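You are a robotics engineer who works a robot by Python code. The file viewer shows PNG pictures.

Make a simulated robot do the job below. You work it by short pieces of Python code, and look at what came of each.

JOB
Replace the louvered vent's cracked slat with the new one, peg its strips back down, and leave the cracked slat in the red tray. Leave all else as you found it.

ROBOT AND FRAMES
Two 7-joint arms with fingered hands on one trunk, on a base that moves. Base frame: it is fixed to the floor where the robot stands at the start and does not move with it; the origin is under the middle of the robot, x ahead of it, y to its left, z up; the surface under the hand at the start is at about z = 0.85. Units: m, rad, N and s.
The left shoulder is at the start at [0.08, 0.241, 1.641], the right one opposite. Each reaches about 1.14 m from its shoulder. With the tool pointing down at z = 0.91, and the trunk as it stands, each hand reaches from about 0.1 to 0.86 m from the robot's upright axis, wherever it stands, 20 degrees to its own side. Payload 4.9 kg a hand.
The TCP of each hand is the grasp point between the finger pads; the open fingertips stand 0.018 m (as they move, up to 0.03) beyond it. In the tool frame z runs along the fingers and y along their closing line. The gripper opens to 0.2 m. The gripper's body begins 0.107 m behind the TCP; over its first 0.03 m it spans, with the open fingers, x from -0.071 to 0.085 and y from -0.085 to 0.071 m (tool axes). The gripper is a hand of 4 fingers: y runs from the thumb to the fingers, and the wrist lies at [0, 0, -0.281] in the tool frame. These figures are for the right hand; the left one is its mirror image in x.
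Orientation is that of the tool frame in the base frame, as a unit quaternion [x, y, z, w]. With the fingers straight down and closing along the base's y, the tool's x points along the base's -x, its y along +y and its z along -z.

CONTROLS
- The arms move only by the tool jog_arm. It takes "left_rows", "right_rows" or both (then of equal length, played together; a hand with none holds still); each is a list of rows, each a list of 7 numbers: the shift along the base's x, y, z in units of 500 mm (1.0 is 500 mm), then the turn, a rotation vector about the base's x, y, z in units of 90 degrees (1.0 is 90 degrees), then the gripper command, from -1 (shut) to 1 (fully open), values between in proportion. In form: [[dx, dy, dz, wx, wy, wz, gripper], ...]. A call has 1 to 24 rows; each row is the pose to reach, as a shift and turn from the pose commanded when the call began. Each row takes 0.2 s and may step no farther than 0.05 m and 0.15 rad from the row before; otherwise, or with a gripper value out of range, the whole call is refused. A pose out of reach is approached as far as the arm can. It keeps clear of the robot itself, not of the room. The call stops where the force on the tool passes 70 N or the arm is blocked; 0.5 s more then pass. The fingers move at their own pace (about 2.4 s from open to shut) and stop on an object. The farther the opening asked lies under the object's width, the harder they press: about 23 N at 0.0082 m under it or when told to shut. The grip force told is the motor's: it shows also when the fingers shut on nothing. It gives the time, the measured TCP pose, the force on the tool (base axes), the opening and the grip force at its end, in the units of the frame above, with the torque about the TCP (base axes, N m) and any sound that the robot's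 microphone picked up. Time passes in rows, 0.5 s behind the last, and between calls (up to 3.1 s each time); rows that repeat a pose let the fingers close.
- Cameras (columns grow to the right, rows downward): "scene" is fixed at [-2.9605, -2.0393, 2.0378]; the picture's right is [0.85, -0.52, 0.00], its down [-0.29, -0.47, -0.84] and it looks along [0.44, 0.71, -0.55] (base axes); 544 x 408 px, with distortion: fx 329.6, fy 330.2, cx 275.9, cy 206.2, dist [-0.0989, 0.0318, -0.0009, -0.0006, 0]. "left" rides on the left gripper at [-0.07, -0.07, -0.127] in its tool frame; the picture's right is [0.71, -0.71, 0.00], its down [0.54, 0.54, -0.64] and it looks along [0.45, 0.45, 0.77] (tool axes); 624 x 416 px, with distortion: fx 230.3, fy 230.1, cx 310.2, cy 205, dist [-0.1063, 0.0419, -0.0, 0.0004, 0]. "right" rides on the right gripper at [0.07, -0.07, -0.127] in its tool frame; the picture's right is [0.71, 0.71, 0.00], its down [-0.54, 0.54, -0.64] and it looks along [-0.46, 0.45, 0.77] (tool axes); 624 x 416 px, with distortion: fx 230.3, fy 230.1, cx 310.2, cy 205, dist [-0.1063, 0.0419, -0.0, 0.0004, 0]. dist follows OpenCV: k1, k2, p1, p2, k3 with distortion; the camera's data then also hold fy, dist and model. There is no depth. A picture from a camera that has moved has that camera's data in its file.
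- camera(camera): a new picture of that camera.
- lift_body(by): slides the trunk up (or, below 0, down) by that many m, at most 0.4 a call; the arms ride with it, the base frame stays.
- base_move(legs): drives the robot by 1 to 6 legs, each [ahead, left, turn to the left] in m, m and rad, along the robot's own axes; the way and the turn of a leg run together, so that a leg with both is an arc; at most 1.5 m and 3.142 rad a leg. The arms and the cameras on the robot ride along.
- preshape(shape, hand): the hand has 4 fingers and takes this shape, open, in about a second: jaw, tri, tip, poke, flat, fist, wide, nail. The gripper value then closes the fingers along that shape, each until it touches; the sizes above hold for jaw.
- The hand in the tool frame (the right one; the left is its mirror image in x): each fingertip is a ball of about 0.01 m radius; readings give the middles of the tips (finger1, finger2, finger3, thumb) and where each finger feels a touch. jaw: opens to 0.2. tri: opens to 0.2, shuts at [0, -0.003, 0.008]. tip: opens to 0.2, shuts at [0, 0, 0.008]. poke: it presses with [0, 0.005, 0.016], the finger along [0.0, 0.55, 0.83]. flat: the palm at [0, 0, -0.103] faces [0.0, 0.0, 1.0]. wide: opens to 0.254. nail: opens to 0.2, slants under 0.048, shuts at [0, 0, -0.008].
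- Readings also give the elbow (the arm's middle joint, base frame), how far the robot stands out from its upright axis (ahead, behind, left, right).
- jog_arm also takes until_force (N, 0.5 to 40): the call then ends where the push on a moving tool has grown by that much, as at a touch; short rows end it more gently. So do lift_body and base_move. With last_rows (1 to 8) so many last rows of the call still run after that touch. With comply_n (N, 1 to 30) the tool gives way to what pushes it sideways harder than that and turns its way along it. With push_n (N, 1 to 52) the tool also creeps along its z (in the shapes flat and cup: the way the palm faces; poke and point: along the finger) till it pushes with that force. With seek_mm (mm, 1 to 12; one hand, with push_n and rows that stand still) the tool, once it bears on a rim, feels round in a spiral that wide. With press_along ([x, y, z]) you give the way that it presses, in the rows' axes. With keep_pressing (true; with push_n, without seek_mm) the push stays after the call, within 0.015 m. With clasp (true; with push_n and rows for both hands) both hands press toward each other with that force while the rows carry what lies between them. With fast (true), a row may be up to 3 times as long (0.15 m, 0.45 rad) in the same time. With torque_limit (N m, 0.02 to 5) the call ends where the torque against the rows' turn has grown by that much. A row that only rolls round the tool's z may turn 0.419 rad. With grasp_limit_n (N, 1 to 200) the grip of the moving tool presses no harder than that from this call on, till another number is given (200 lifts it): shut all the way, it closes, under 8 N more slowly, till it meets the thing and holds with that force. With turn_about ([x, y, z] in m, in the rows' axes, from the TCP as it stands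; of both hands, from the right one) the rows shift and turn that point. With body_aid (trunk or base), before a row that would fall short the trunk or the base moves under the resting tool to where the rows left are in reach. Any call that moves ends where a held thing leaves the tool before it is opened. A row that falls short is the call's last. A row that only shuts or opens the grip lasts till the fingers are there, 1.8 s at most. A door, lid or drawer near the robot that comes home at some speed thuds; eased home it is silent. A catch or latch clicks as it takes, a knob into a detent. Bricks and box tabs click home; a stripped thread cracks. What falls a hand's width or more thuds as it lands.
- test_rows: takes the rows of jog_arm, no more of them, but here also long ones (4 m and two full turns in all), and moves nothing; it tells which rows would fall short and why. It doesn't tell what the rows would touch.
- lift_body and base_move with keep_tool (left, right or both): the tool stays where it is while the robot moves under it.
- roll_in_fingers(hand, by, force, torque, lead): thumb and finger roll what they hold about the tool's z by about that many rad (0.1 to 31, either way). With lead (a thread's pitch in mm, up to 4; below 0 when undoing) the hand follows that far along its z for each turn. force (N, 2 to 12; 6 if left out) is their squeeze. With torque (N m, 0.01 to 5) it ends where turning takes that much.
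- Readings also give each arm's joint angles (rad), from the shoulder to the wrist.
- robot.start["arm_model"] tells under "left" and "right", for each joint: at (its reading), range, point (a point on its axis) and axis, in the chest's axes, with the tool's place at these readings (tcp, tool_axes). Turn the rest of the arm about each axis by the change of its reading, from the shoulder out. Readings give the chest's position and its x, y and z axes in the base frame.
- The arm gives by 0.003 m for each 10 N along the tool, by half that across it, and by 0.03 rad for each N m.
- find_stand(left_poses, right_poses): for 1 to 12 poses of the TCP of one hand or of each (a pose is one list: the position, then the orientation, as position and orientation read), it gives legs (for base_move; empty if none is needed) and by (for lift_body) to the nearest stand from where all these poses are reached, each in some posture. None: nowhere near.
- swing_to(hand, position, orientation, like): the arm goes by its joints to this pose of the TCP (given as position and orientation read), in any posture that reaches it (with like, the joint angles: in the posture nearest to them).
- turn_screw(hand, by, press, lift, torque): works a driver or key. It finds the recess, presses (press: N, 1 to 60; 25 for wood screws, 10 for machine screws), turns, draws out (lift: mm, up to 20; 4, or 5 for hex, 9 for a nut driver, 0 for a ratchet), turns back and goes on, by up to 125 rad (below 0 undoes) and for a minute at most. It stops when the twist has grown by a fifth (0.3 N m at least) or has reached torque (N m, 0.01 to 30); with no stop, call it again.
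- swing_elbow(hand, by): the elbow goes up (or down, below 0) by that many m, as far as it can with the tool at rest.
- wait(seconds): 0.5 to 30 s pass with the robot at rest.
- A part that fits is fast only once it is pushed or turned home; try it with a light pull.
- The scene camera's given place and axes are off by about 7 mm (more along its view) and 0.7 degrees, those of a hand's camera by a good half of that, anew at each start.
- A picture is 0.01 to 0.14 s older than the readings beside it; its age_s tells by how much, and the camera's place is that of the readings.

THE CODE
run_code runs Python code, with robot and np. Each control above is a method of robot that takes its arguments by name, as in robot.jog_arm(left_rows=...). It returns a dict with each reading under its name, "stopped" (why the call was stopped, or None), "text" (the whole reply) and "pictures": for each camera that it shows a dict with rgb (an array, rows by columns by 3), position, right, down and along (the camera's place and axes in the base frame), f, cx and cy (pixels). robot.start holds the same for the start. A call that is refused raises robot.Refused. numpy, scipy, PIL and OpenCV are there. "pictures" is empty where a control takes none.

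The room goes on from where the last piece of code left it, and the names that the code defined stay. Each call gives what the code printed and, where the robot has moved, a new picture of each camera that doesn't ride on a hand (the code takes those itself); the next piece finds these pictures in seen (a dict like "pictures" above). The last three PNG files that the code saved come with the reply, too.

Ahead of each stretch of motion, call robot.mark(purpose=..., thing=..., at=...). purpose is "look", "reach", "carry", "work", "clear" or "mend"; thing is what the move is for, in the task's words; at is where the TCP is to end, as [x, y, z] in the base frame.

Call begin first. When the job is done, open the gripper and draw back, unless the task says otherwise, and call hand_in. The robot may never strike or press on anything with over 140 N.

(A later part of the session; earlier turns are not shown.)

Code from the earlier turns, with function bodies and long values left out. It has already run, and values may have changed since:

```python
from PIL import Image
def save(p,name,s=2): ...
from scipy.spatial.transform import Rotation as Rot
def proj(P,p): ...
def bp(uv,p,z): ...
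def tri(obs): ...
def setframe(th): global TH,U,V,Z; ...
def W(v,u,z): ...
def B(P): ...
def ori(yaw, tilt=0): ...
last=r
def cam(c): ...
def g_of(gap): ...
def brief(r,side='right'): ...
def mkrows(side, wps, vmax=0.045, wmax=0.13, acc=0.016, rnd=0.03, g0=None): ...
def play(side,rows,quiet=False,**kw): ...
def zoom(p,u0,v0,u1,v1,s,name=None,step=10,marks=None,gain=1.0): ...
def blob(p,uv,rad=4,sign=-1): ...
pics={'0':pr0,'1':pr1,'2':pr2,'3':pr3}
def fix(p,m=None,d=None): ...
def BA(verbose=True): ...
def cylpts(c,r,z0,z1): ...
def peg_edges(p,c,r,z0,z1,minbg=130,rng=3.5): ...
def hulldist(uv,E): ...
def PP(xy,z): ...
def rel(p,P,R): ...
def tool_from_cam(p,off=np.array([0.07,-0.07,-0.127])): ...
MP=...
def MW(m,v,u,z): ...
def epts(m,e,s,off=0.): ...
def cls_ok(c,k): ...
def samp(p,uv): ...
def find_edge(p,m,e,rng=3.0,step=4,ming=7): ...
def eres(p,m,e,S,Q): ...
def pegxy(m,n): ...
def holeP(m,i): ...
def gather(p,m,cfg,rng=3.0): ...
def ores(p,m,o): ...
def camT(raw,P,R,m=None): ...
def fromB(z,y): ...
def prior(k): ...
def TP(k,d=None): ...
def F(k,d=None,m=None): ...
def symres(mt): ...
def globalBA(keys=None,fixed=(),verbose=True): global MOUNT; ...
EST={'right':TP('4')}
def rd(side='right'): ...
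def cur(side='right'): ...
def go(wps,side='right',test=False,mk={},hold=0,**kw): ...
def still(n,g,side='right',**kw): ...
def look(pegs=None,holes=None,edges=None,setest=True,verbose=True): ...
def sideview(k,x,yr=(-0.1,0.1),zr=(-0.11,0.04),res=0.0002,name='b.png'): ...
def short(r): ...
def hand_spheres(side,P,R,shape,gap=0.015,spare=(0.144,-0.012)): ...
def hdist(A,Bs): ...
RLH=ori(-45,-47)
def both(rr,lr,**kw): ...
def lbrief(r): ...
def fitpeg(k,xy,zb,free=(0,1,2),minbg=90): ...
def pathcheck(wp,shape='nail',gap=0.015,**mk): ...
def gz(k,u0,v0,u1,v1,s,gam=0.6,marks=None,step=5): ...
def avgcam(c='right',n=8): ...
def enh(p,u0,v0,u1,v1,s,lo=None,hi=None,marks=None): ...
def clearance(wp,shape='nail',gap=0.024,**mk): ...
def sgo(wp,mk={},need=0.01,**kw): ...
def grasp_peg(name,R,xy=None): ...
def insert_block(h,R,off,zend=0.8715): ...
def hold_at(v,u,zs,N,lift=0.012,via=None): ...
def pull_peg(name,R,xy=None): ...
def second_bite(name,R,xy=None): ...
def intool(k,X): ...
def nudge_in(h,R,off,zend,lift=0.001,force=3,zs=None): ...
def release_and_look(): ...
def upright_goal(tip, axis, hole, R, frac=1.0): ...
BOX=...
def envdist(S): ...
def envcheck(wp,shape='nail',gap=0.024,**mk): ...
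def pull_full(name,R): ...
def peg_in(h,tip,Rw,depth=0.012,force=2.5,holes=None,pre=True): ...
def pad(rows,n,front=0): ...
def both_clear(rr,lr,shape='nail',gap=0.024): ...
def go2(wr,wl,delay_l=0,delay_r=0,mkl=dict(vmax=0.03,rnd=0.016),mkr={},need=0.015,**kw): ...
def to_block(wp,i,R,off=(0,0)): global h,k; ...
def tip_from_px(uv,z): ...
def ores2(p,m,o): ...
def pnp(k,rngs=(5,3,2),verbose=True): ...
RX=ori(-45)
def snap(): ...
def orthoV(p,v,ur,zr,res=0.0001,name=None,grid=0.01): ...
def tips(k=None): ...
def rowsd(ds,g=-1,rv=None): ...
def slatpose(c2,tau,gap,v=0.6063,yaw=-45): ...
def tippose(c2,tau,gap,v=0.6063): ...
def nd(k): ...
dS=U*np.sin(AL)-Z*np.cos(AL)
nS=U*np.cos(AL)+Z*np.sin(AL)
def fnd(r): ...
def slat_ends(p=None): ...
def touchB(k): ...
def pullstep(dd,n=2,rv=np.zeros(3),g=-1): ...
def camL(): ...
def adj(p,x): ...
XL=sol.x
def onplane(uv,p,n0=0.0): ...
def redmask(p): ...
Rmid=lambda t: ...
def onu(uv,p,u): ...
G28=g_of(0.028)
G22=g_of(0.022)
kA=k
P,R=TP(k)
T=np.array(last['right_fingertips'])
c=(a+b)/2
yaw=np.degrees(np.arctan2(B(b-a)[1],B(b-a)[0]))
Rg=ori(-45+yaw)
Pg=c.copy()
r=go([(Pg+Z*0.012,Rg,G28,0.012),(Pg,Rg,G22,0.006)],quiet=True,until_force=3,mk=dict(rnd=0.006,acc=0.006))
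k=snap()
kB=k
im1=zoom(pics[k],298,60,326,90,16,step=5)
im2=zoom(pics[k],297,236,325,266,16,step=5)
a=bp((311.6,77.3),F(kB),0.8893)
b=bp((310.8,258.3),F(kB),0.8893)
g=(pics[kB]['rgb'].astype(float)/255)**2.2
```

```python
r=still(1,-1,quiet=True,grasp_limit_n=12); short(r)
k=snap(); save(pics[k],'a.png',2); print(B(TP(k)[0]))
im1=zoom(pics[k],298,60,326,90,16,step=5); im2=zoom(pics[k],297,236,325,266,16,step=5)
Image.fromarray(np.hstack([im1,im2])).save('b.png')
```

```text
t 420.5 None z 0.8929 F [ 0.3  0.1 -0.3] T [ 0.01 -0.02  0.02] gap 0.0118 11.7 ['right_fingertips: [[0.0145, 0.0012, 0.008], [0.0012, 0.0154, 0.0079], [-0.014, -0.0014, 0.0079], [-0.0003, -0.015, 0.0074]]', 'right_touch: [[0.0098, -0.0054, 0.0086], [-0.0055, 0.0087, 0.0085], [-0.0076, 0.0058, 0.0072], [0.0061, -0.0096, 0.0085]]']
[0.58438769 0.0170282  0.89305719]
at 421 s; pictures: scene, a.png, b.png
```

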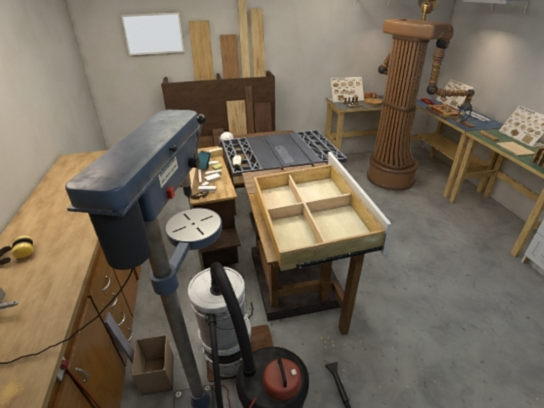

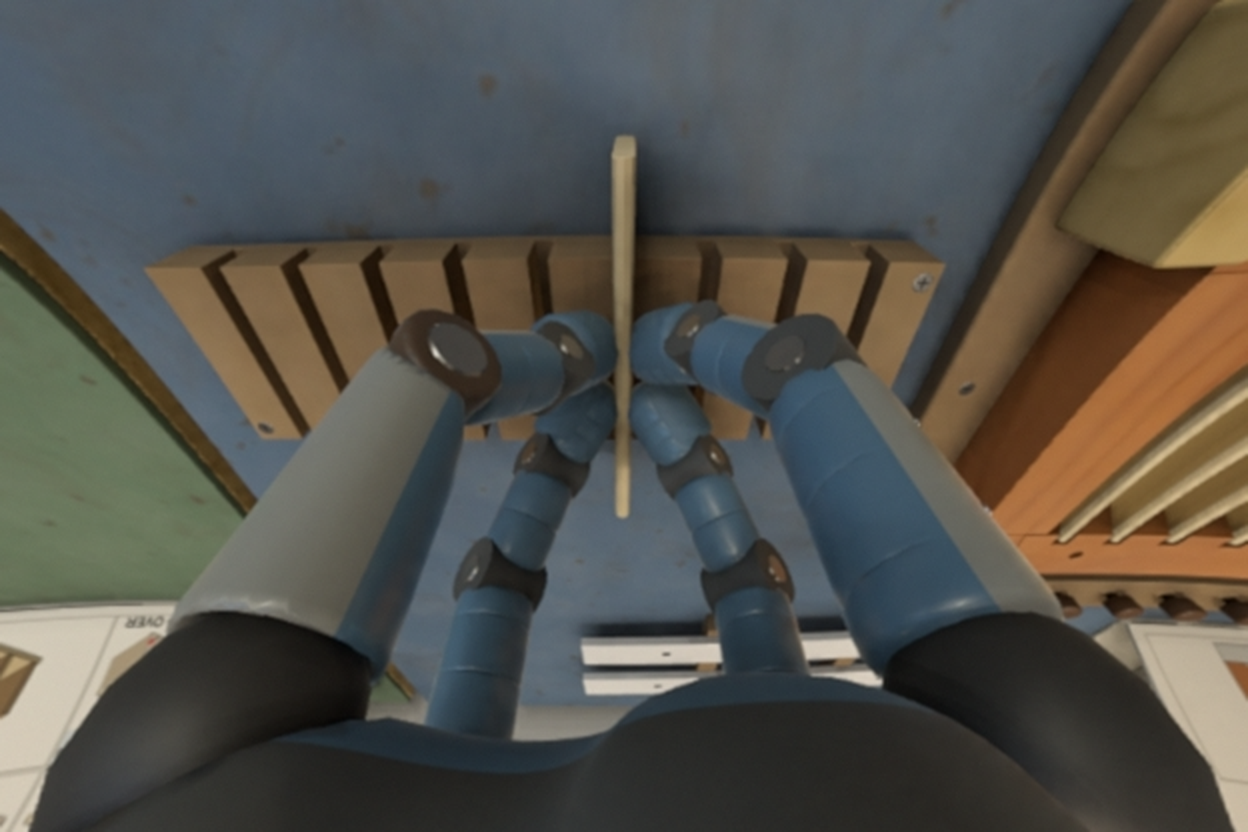

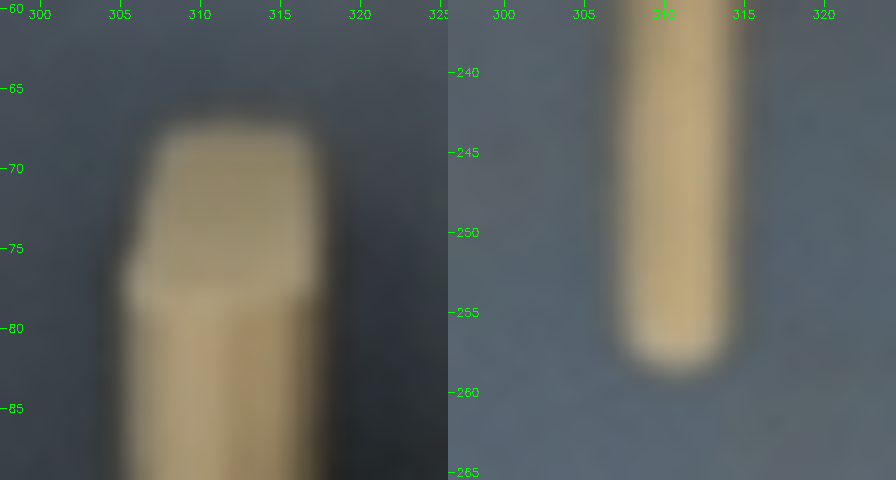

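```python
kG=k
P,R=TP(k); EST['right']=(P,R)
print(MP if not isinstance(MP,dict) else {a:round(float(b),4) for a,b in MP.items()})
RS=Rot.from_rotvec(Z*(-0.0045))*ori(-45,40)
print(B(RS.apply([0,0,1])),B(dS))
MOUTH=W(0.6065,0.3653,0.895)
Ppre=MOUTH-dS*(0.038+0.012)
wr=[(P+Z*0.022,R,-1,0.012),(P+Z*0.07,R,-1,0.03),(W(0.603,0.27,0.975),RS,-1,0.035),(Ppre-dS*0.02,RS,-1,0.02),(Ppre,RS,-1,0.012)]
EST['left']=(rd('left')[0],RLH)
wl=[(W(0.58,0.54,0.985),RLH,-1),(W(0.607,0.499,0.955),RLH,-1),(W(0.607,0.499,0.895+0.0235),RLH,-1,0.012)]
go(wr,test=True,mk=dict(rnd=0.02)); go(wl,side='left',test=True,mk=dict(vmax=0.035,rnd=0.016))
rr=mkrows('right',wr,rnd=0.02); lr=mkrows('left',wl,vmax=0.035,rnd=0.016); n=max(len(rr),len(lr)); print(len(rr),len(lr),both_clear(pad(rr,n),pad(lr,n),'jaw',0.01))
print(envcheck(wr,'jaw',0.01,rnd=0.02),B(Ppre))
```

```text
{'th': -0.004, 'zS': 0.9011, 'zF': 0.895, 'zB': 0.8997, 'vNo': 0.5035, 'vNi': 0.5418, 'vFi': 0.6717, 'vFo': 0.7079, 'u0': 0.1846, 'u1': 0.5155, 'uR0o': 0.1847, 'uR0i': 0.2232, 'uR1i': 0.4776, 'uR1o': 0.5158, 'ub1': 0.5375, 'ub0': 0.1632, 'vbF': 0.7273, 'vbFi': 0.6754, 'vbNi': 0.537, 'ub1i': 0.4762, 'ub0i': 0.2253, 'zP': 0.8691, 'vP0': 0.7636, 'vP1': 0.7999, 'uP0': 0.3007, 'uP1': 0.5215, 'hv': 0.7818, 'hu': 0.3204, 'hd': 0.0362, 'pvN': 0.5234, 'pvF': 0.6899, 'pu': 0.3503, 'pd': 0.1002, 'rP': 0.0077, 'zT': 0.9104}
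[ 0.00289253  0.6427811  -0.76604444] [-1.11012014e-19  6.42787610e-01 -7.66044443e-01]
17 rows every row is in reach
18 rows every row is in reach
left fingertips at the last pose, as now bent (base frame): [[0.737, 0.267, 0.919], [0.742, 0.277, 0.907], [0.726, 0.283, 0.905], [0.723, 0.272, 0.918]]
17 18 0.1181
{'blkF1': 0.151, 'blkF1b': 0.172, 'blkF0': 0.084, 'blkF0b': 0.079, 'vent': 0.008, 'pegblock': 0.134, 'base': 0.048, 'bench': 0.023, 'card': 0.252} [0.6065     0.33316062 0.93330222]
at 421 s; pictures: scene
```

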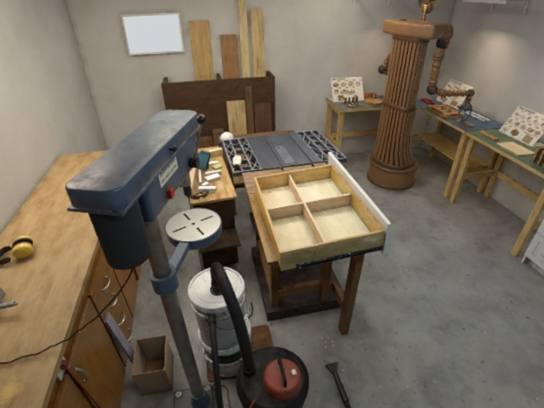

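```python
print(BOX['vent'])
robot.mark(purpose='carry',thing='new slat to the empty grooves of the louvered vent',at=(Ppre+dS*0.02).tolist())
r=go2(wr,wl,mkl=dict(vmax=0.035,rnd=0.016),mkr=dict(rnd=0.02))
if not r['stopped']:
    robot.mark(purpose='work',thing='frame of the louvered vent',at=W(0.607,0.499,0.915).tolist())
    r=still(3,-1,side='left',quiet=True,push_n=10,press_along=[0,0,-1],keep_pressing=True); lbrief(r)
k=look(); save(pics[k],'a.png',2)
pl=cam('left'); save(pl,'l.png',2)
```

```text
(0.504, 0.708, 0.186, 0.516, 0.9003)
rows 18 clearance 0.0916
t 425.4 None z 0.9341 F [0.3 1.1 0.2] T [-0.03  0.01  0.01] gap 0.0116 11.8 ['right_fingertips: [[0.0127, 0.0007, 0.0078], [0.0003, 0.0131, 0.0073], [-0.0117, -0.0009, 0.0067], [0.0003, -0.0131, 0.007]]', 'right_touch: [[0.0083, -0.0032, 0.0068], [-0.0034, 0.0078, 0.0071], [-0.0083, 0.0035, 0.0053], [0.0034, -0.0072, 0.007]]']
L None [0.6056 0.4991 0.9176] F [0.2 0.3 0.7] T [0.01 0.01 0.03] 0.0002 ['left_fingertips: [[-0.0111, -0.002, 0.0088], [-0.0009, 0.012, 0.0081], [0.0125, 0.0004, 0.0084], [0.0006, -0.0113, 0.0092]]']
L None [0.6074 0.5004 0.9157] F [-1.3  0.5  6.2] T [ 0.03  0.1  -0.02] 0.0003 ['left_fingertips: [[-0.0105, -0.0017, 0.0097], [-0.0006, 0.0111, 0.0085], [0.0106, -0.0023, 0.009], [0.0004, -0.0113, 0.0093]]', 'left_touch: [-, [0.0002, 0.0111, 0.011], [0.0131, 0.0001, 0.0121], -]']
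pic 167 TCP [0.6073 0.3361 0.9349] z-> [ 0.0048  0.6405 -0.768 ] y-> [0.7101 0.5386 0.4536] d [ 0.3  0.8  0.5 -1.   0.3 -0.6] n 93 sd [0.36 0.19 0.17]
   vs tracked [0.8 2.9 1.5] [-3.  -0.9 -1.8]
at 426 s; pictures: scene, a.png, l.png
```

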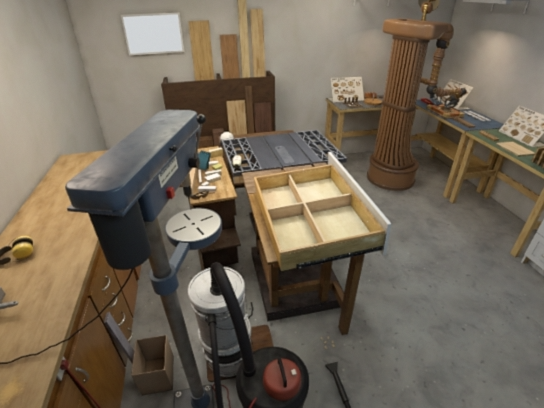

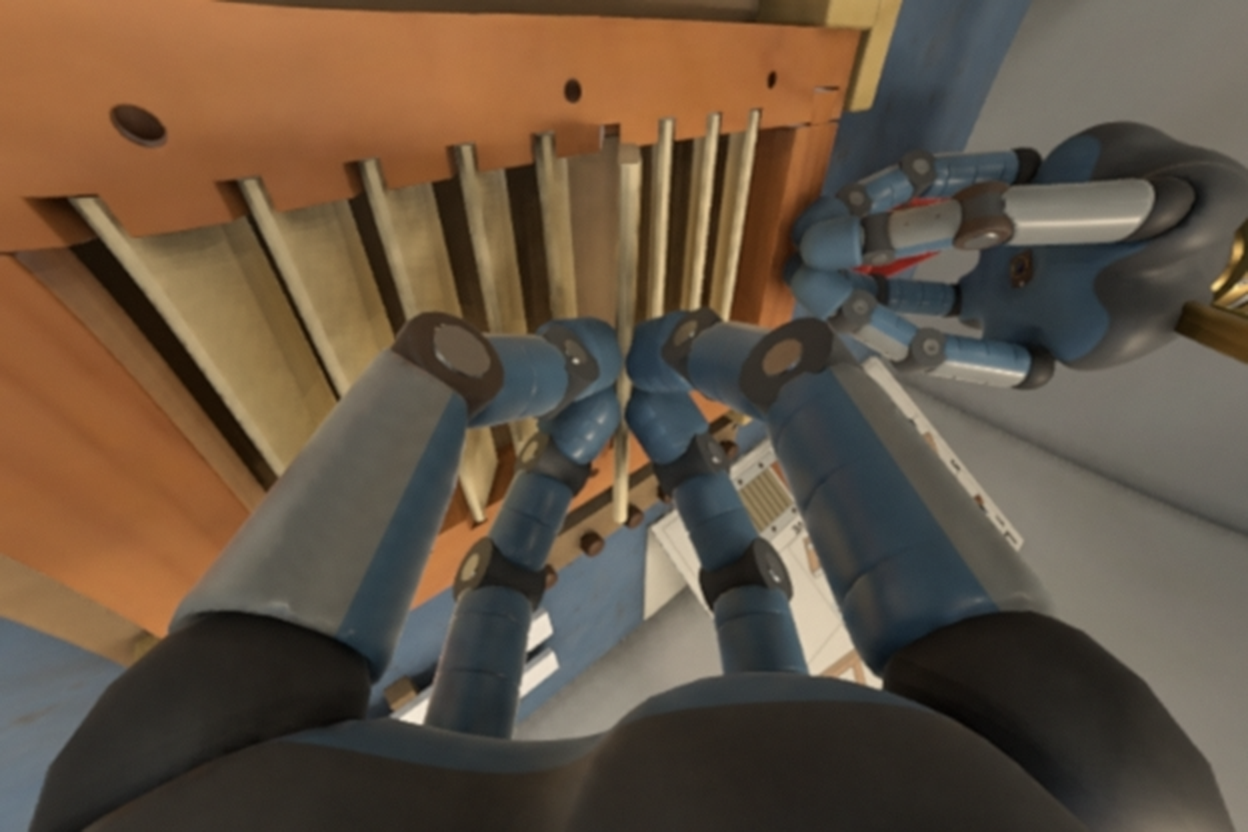

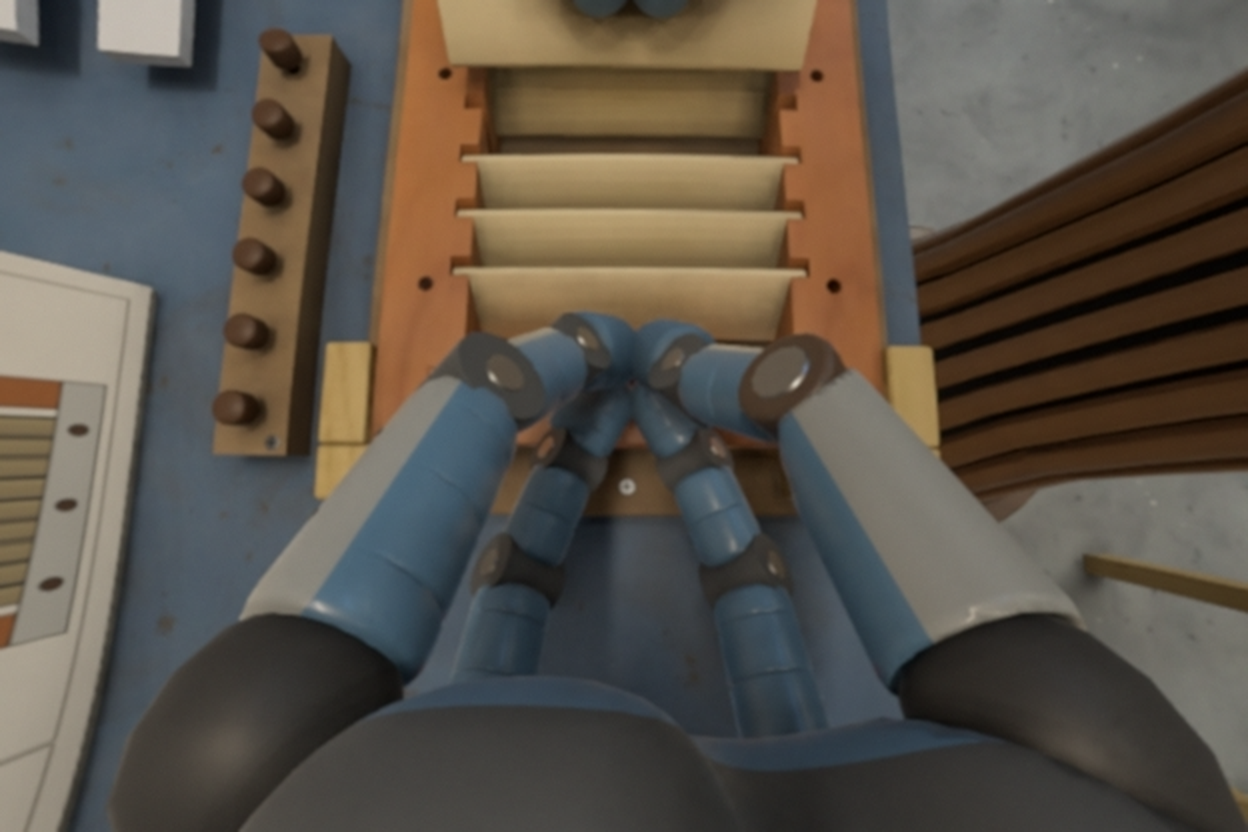

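```python
pl=avgcam('left') if False else pl
im1=zoom(pics[k],292,54,328,94,14,step=5); im2=zoom(pics[k],292,226,328,266,14,step=5)
Image.fromarray(np.hstack([im1,im2])).save('a.png')
im1=zoom(pl,212,20,256,90,12,step=5,gain=1.3); im2=zoom(pl,376,20,420,90,12,step=5,gain=1.3)
Image.fromarray(np.hstack([im1,im2])).save('l.png')
pa=adj(pl,XL)
for nm in ['N1','N2','N3','F1','F2','F3']:
    xy=pegxy(MP,nm); X=np.array(xy,float) if len(xy)==3 else W(xy[0],xy[1],0.895); print(nm,xy,proj(X,pa).round(1),proj(X,F(k)).round(1))
```

```text
N1 [0.57542394 0.07152227] [ 352.5 -302.8] [-304538.8   81810.4]
N2 [0.60759831 0.1664193 ] [ 313.5 -148.7] [-73.1 318.7]
N3 [0.63977268 0.26131633] [279.3 -48.1] [197.2 247.5]
F1 [0.73313949 0.01804959] [ 142.4 -458.5] [-2244.   2143.5]
F2 [0.76531386 0.11294662] [ 125.4 -259.4] [ 50.1 456. ]
F3 [0.79748823 0.20784365] [ 101.1 -123.9] [199.  362.4]
at 426 s; pictures: a.png, l.png
```

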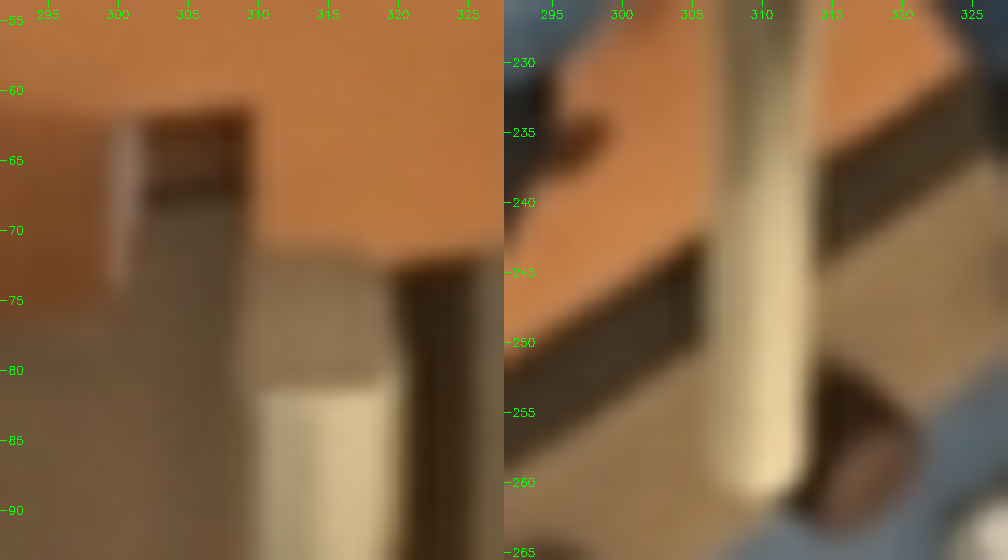

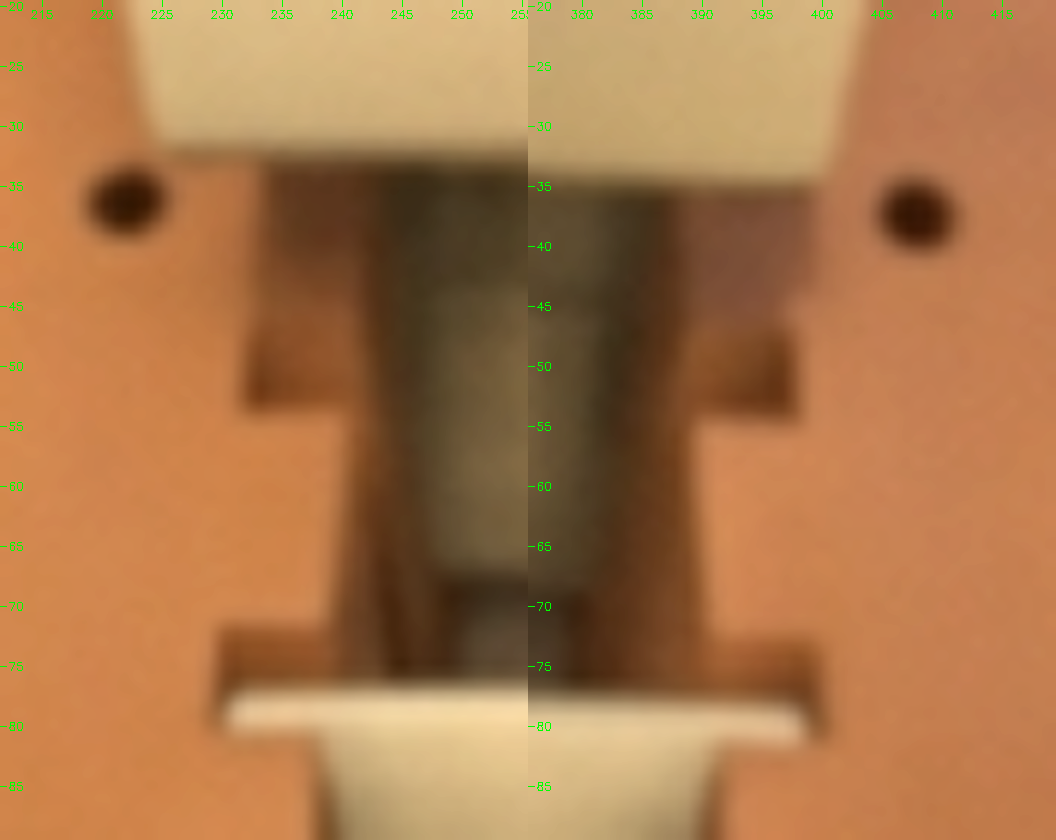

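```python
from scipy.optimize import least_squares
def H(nm,z=0.895): return np.r_[pegxy(MP,nm),z]
def cal_left(pl,x0=XL):
    obs={nm:blob(pl,proj(H(nm),adj(pl,x0)) if g is None else g,rad=5) for nm,g in [('F2',(222,36.5)),('N2',(408,37.5)),('F3',(213,141.5)),('N3',(417,143))]}
    def f(x): q=adj(pl,x); return np.r_[np.concatenate([(proj(H(n),q)-o)/0.2 for n,o in obs.items()]),(x[:3]-x0[:3])/0.0015,(x[3:]-x0[3:])/0.006]
    s=least_squares(f,x0); print('left cal',(s.x*1000).round(1),(s.fun[:8]*0.2).round(2)); return s.x
XL2=cal_left(pl); pa=adj(pl,XL2); print(XL*1000)
# groove corners
for nm,uv in [('far upper-end',(231.6,53.9)),('far upper-in',(240.5,53.6)),('near upper-end',(398,54.8)),('near upper-in',(389.3,54.3)),('next far',(229.3,71.8)),('next near',(399.8,72.8))]: print(nm,B(bp(uv,pa,0.895)).round(4))
for nm,uv in [('near upper-end',(309.7,61)),('near lower-end',(299.3,62.2)),('near lower-end2',(301.5,62))]: print(nm,B(bp(uv,F(k),0.895)).round(4))
print(proj(H('N2'),F(k)),blob(pics[k],(286,45),rad=7),proj(H('N3'),F(k)),blob(pics[k],(385.5,39.5),rad=5))
SL,SW,ST=0.145,0.034,0.005
def slatpts(x,SL=SL,SW=SW):
    Rr=Rot.from_rotvec(x[3]*V+x[4]*nS+x[5]*dS); c=MOUTH+x[0]*V+x[1]*nS+x[2]*dS
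    return lambda a,n,d: c+Rr.apply(V*a*SL/2+nS*n*ST/2+dS*(d-1)*SW)   # a=-1 near, n=+1 upper face, d=0 top,1 bottom
def fitslat(obsR,obsL,k,pa,edgeL=[]):
    def f(x):
        S=slatpts(x,x[6],x[7]); o=[(proj(S(*c),F(k))-uv)/0.3 for c,uv in obsR]+[(proj(S(*c),pa)-uv)/0.3 for c,uv in obsL]
        return np.r_[np.concatenate(o),(x[6]-SL)/0.0007,(x[7]-SW)/0.001]
    s=least_squares(f,np.r_[0,0,-0.01,0,0,0,SL,SW],x_scale=0.001); C=np.linalg.inv(s.jac.T@s.jac)
    print('bottom centre (v,n,d) mm',(s.x[:3]*1000).round(2),'rot V,n,d deg',np.degrees(s.x[3:6]).round(2),'size',s.x[6:].round(4)); print('sd',(np.sqrt(np.diag(C))*1000).round(2)); print((s.fun*0.3).round(1)); return s.x
xs=fitslat([((-1,0,0),(314.8,81.5)),((-1,0,1),(314.5,71.5)),((1,0,0),(309.7,261.4))],[((1,1,1),(224.7,32.3)),((-1,1,1),(400.3,35.0))],k,pa)
```

```text
left cal [ 4.1 -3.7 -3.5 -1.5  0.7  4.3] [-0.03  0.04 -0.08 -0.06  0.02 -0.1   0.07  0.11]
[ 3.86791905 -2.98643214 -4.43673687  0.97732782  1.14255853  3.50750868]
far upper-end [0.68   0.3685 0.895 ]
far upper-in [0.6721 0.3684 0.895 ]
near upper-end [0.5336 0.3689 0.895 ]
near upper-in [0.5413 0.3687 0.895 ]
next far [0.6807 0.3864 0.895 ]
next near [0.5333 0.3869 0.895 ]
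near upper-end [0.5328 0.3693 0.895 ]
near lower-end [0.5328 0.3606 0.895 ]
near lower-end2 [0.5328 0.3624 0.895 ]
[285.71825878  46.58873299] [285.94207514  45.00092712] [385.02687746  40.58929426] [385.48016935  39.35058425]
bottom centre (v,n,d) mm [  2.63   4.26 -13.5 ] rot V,n,d deg [ 0.47 -0.7   1.36] size [0.1451 0.0336]
sd [0.14 0.24 0.14 6.98 1.79 2.11 0.27 0.36]
[-0.   0.5 -0.1 -0.4 -0.  -0.2 -0.1 -0.3  0.4  0.3  0.  -0.1]
at 426 s; pictures: none, as the robot has not moved
```

```python
def slat_goal(x,tgt,rot=(0,0,0),frac=1.0):
    P,R=cur(); c=MOUTH+x[0]*V+x[1]*nS+x[2]*dS
    dR=Rot.from_rotvec(frac*((rot[0]-x[3])*V+(rot[1]-x[4])*nS+(rot[2]-x[5])*dS))
    c2=MOUTH+tgt[0]*V+tgt[1]*nS+tgt[2]*dS
    return c2+dR.apply(P-c),dR*R
DG=np.array([0,0,-0.005*0.766]) 
Pn,Rn=slat_goal(xs,(0,0,-0.0052),rot=(xs[3],-0.0029,-0.0034))
print(B(Rot.from_rotvec(-0.0029*nS-0.0034*dS).as_rotvec()))
print(B(Pn-cur()[0])*1000)
```

```text
[ 2.67011853e-19 -4.40700676e-03  7.40467039e-04]
[-2.26584274  2.03122912 -9.11582115]
at 426 s; pictures: none, as the robot has not moved
```

```python
GROT=(0,-0.0029,0.0034)
Pn,Rn=slat_goal(xs,(0,0,-0.0052),rot=(xs[3],)+GROT[1:])
robot.mark(purpose='carry',thing='new slat to the empty grooves of the louvered vent',at=(Pn+dS*0.012).tolist())
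r=go([(Pn,Rn,-1,0.004)],quiet=True,until_force=2.5,mk=dict(acc=0.003)); short(r)
def slatview():
    global k,pl,pa,XL2
    k=look(); pl=cam('left'); XL2=cal_left(pl,XL2); pa=adj(pl,XL2)
    im1=zoom(pics[k],292,54,328,94,14,step=5); im2=zoom(pics[k],292,226,328,266,14,step=5)
    Image.fromarray(np.hstack([im1,im2])).save('a.png')
    im1=zoom(pl,212,10,256,80,12,step=5,gain=1.3); im2=zoom(pl,376,10,420,80,12,step=5,gain=1.3)
    Image.fromarray(np.hstack([im1,im2])).save('l.png')
slatview()
```

```text
t 427.6 None z 0.9245 F [0.3 0.  0.1] T [-0.    0.01  0.02] gap 0.0117 12.2 ['right_fingertips: [[0.0127, 0.0007, 0.0078], [0.0003, 0.0131, 0.0073], [-0.0134, -0.0015, 0.0067], [0.0003, -0.0131, 0.007]]', 'right_touch: [[0.0093, -0.0031, 0.0069], [-0.0031, 0.0078, 0.0065], [-0.008, 0.0027, 0.0063], [0.0039, -0.0081, 0.0071]]']
pic 168 TCP [0.605  0.3381 0.9252] z-> [-0.0023  0.6389 -0.7693] y-> [0.698  0.5519 0.4563] d [-0.3  1.2  0.3 -2.2  1.  -0.1] n 90 sd [0.35 0.18 0.16]
   vs tracked [ 0.  -0.  -0.6] [-2.   0.4 -4. ]
left cal [ 4.1 -3.6 -3.5 -1.6  0.3  4.4] [-0.05  0.03 -0.05 -0.04  0.04 -0.08  0.04  0.08]
at 428 s; pictures: scene, a.png, l.png
```

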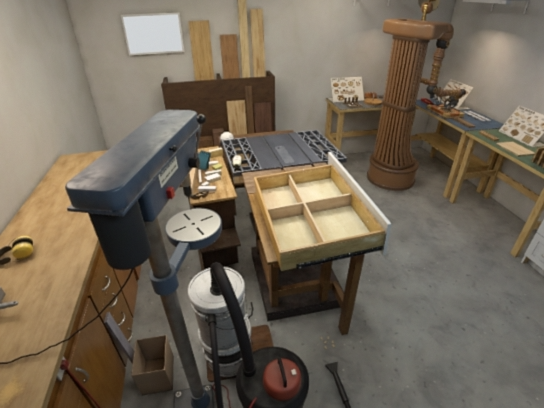

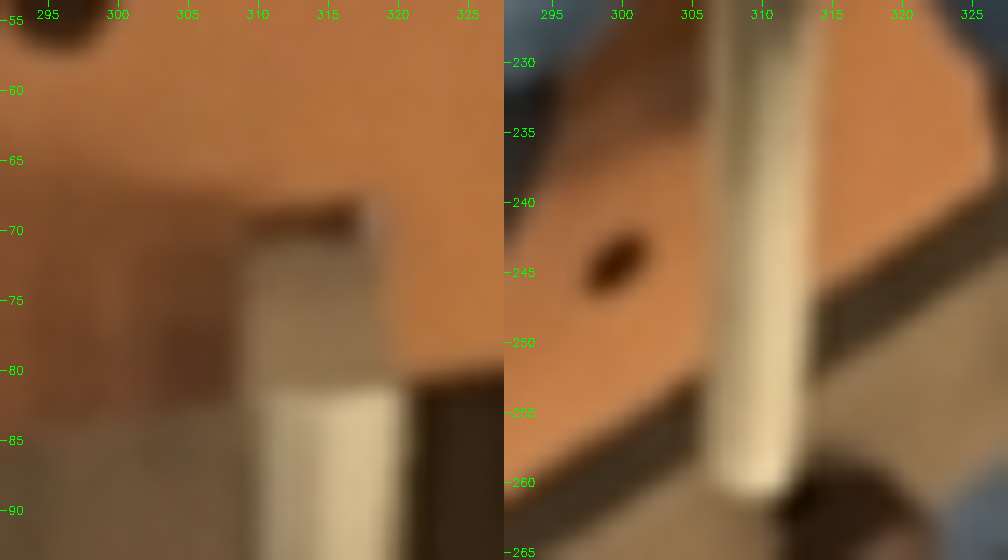

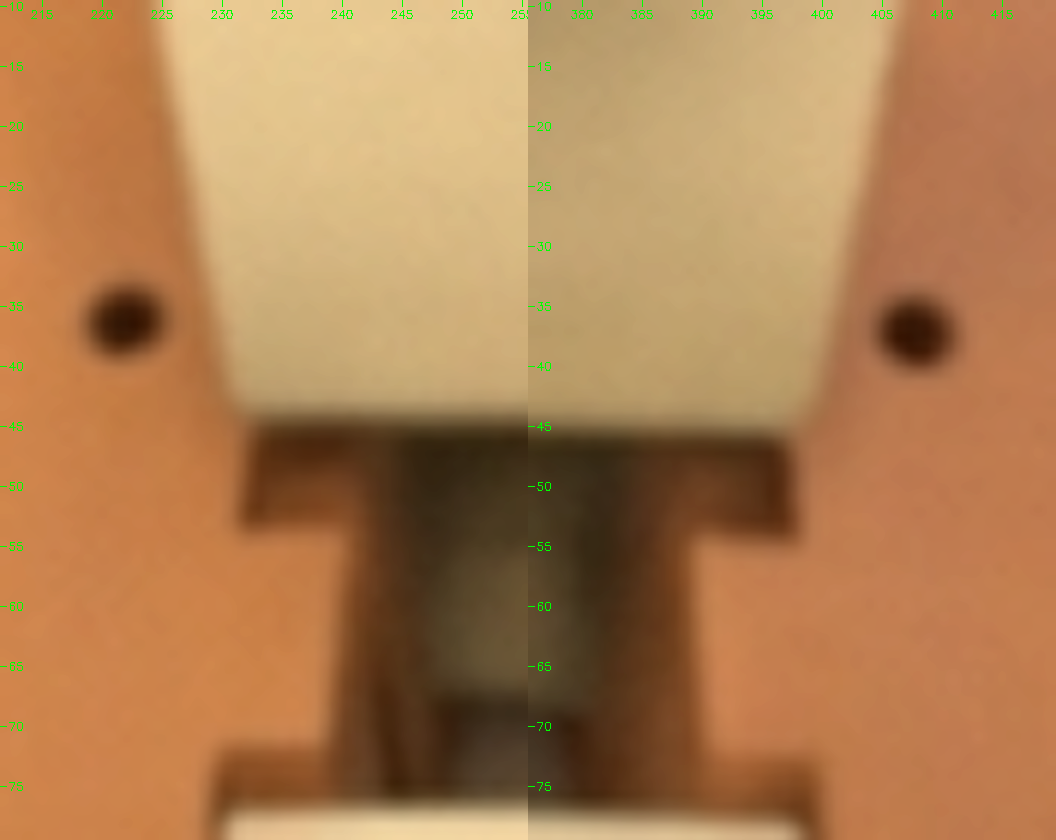

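```python
xs=fitslat([((-1,0,0),(314.8,81.3)),((-1,0,1),(314.0,70.5)),((1,0,0),(309.5,261.2))],[((1,1,1),(231.1,44.3)),((-1,1,1),(399.0,45.8))],k,pa)
for nm,uv in [('near upper-end',(319,67.7)),('near lower-end',(308.7,68.5))]: print(nm,B(bp(uv,F(k),0.895)).round(4))
print(proj(H('N2'),F(k)),blob(pics[k],proj(H('N2'),F(k)),rad=7),proj(H('F2'),F(k)),blob(pics[k],(299.5,244.5),rad=4))
for nm,uv in [('far upper-end',(231.4,53.7)),('near upper-end',(398,54.8))]: print(nm,B(bp(uv,pa,0.895)).round(4))
print([onplane(uv,pa,-0.0) for uv in [(231.1,44.3),(224,10),(399.0,45.8),(406.7,10)]])
```

```text
bottom centre (v,n,d) mm [-0.06 -0.83 -4.68] rot V,n,d deg [-0.11 -0.34  0.45] size [0.1453 0.0337]
sd [0.15 0.24 0.15 6.97 1.91 2.1  0.28 0.36]
[-0.   0.1 -0.   0.1  0.  -0.   0.  -0.   0.2  0.1  0.1 -0.1]
near upper-end [0.5331 0.3693 0.895 ]
near lower-end [0.5328 0.3607 0.895 ]
[295.38108692  52.26010007] [295.77211028  51.10311082] [299.28524352 244.32029652] [299.52070819 244.36421119]
far upper-end [0.68   0.3683 0.895 ]
near upper-end [0.5335 0.3691 0.895 ]
[(0.6791, -8.3), (0.6798, -31.9), (0.5337, -7.4), (0.5335, -31.9)]
at 428 s; pictures: none, as the robot has not moved
```

```python
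P1,R1=slat_goal(xs,(0,-0.0003,-0.002),rot=(xs[3],-0.0029,0.004))
P2=P1+dS*0.011
robot.mark(purpose='work',thing='new slat into its grooves',at=P2.tolist())
r=go([(P1,R1,-1,0.002),(P2,R1,-1,0.0025)],quiet=True,until_force=3,mk=dict(acc=0.003,rnd=0.001)); short(r)
slatview(); save(pics[k],'b.png',2)
```

```text
t 429.3 None z 0.9141 F [-0.1 -0.1  2.5] T [-0.03 -0.02 -0.04] gap 0.012 12.5 ['right_fingertips: [[0.0127, 0.0007, 0.0078], [0.0003, 0.0131, 0.0073], [-0.0124, -0.0016, 0.0057], [0.0003, -0.0131, 0.007]]', 'right_touch: [[0.0086, -0.0031, 0.0073], [-0.0024, 0.0081, 0.0072], [-0.0079, 0.0023, 0.0076], [0.0038, -0.0083, 0.0071]]']
pic 169 TCP [0.6054 0.3472 0.9154] z-> [-0.0068  0.6389 -0.7692] y-> [0.6935 0.5572 0.4567] d [ 0.7  1.   0.5 -2.6  0.3 -1.1] n 84 sd [0.34 0.17 0.14]
   vs tracked [ 0.1 -0.1  0.3] [ 0.  -0.4  2.8]
left cal [ 4.  -3.2 -2.6 -2.7  2.4  4.9] [-0.06  0.04  0.01 -0.03  0.03 -0.06  0.02  0.05]
at 429 s; pictures: scene, a.png, l.png, b.png
```

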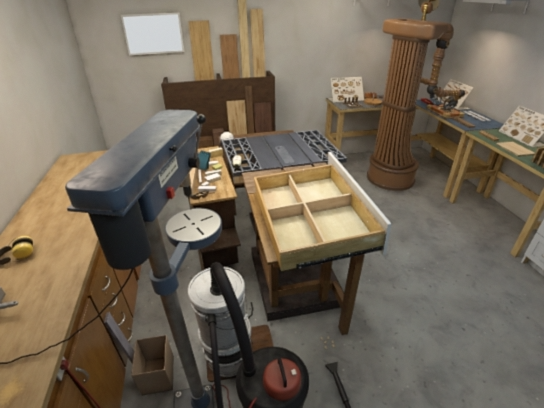

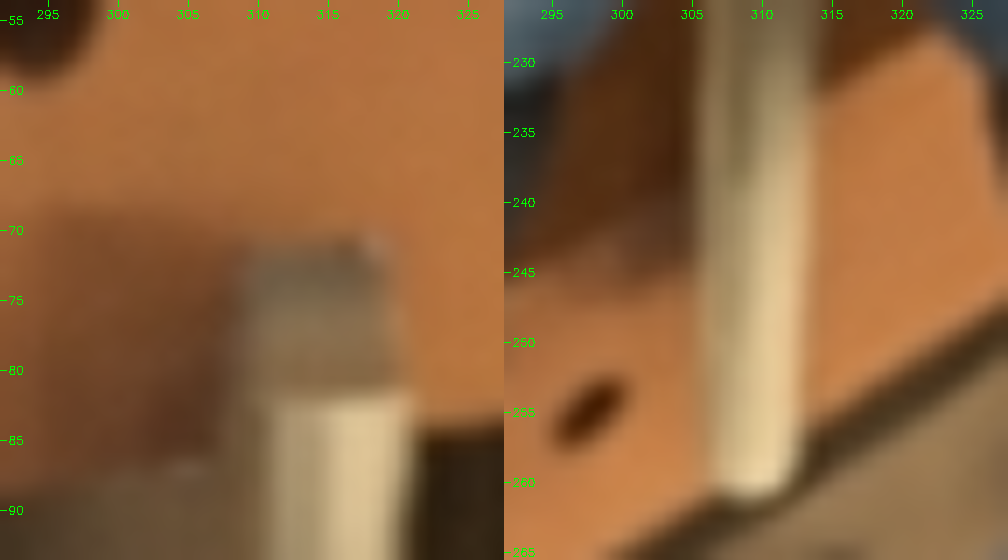

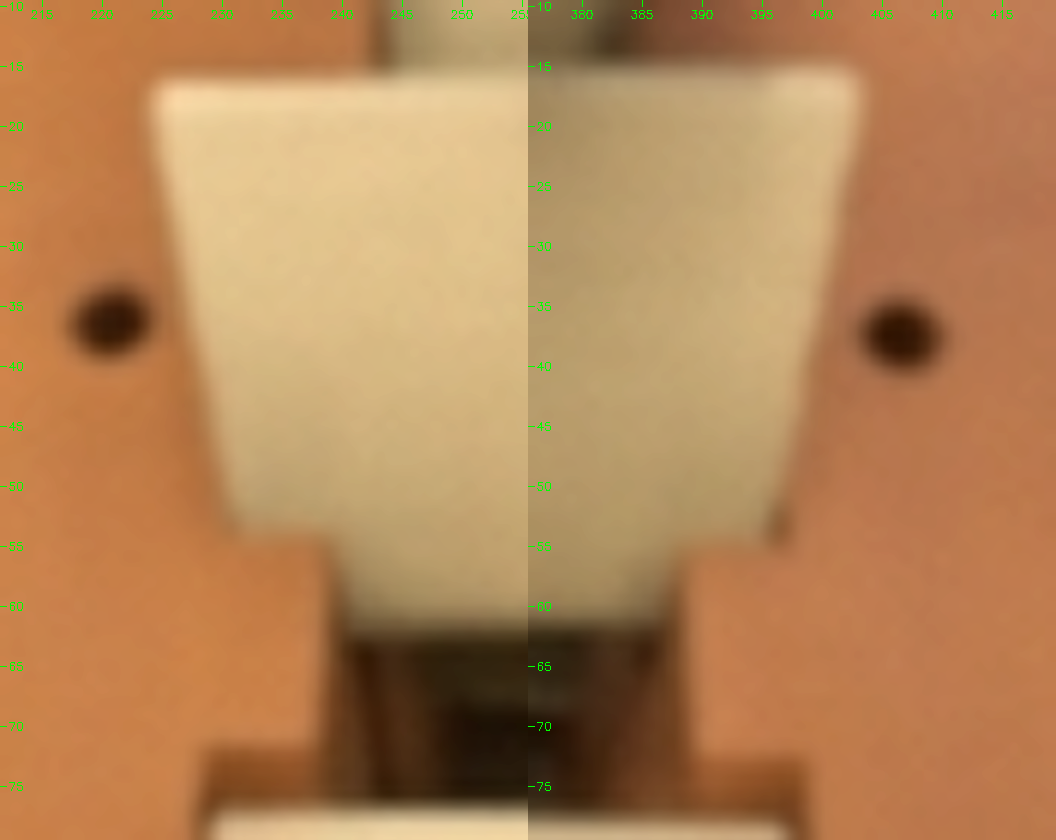

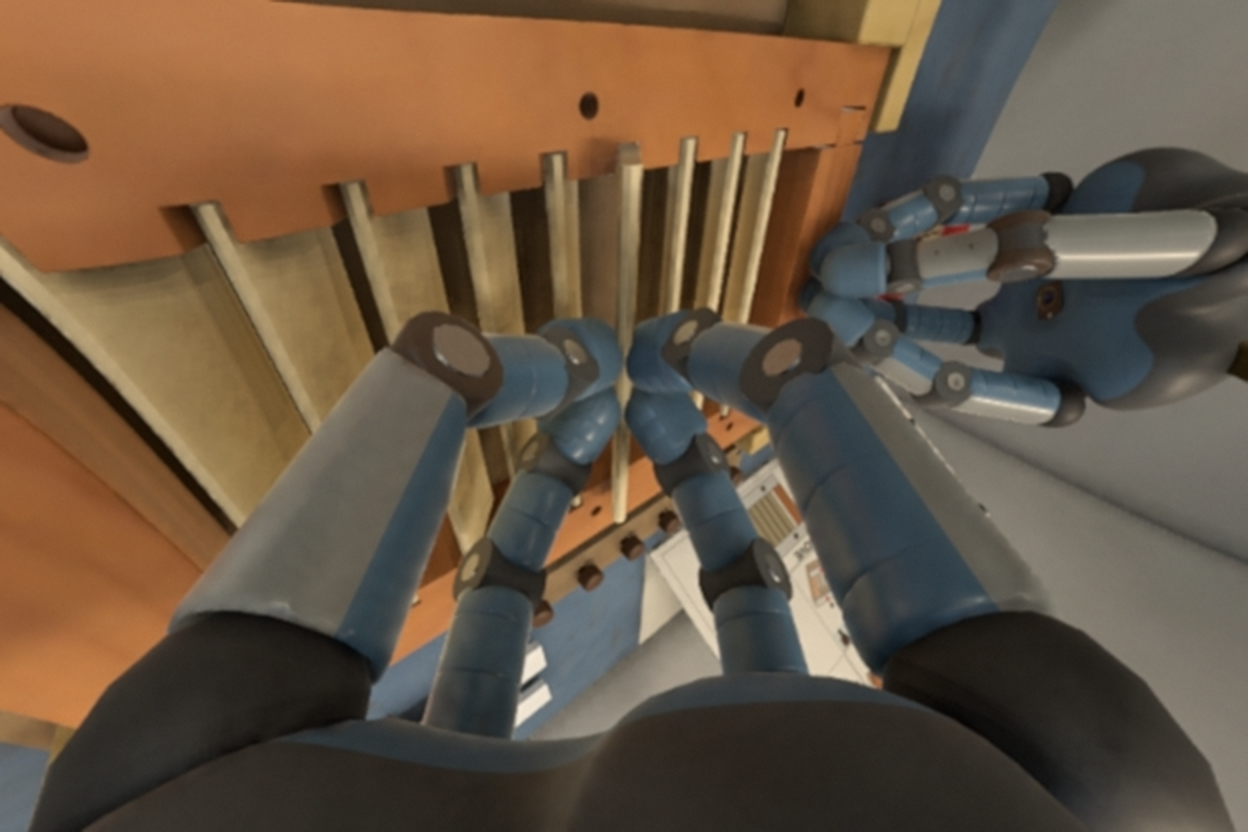

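```python
robot.mark(purpose='clear',thing='new slat in its grooves',at=cur()[0].tolist())
r=still(1,g_of(0.0175),quiet=True,grasp_limit_n=200); short(r)
slatview(); save(pics[k],'b.png',2); save(pl,'a.png',2)
```

```text
t 430.6 None z 0.9145 F [0.1 0.8 3. ] T [-0.01 -0.03 -0.02] gap 0.0187 0.0 ['right_fingertips: [[0.0163, 0.0018, 0.0072], [0.0009, 0.0154, 0.0062], [-0.0152, -0.0018, 0.0061], [0.0005, -0.0146, 0.0058]]', 'right_touch: [[0.0105, -0.005, 0.0063], [-0.0047, 0.01, 0.0072], [-0.0158, -0.0029, 0.0114], [-0.0022, -0.0158, 0.0106]]']
pic 170 TCP [0.6055 0.3476 0.9157] z-> [-0.0073  0.6395 -0.7688] y-> [0.6935 0.5571 0.4569] d [ 0.8  1.   0.5 -2.2  0.4 -0.8] n 85 sd [0.34 0.16 0.14]
   vs tracked [0.2 0.4 0.3] [0.7 0.3 0.3]
left cal [ 4.1 -3.3 -2.5 -2.5  2.3  4.9] [-0.06  0.04  0.01 -0.01  0.03 -0.07  0.01  0.03]
at 431 s; pictures: scene, l.png, b.png, a.png
```

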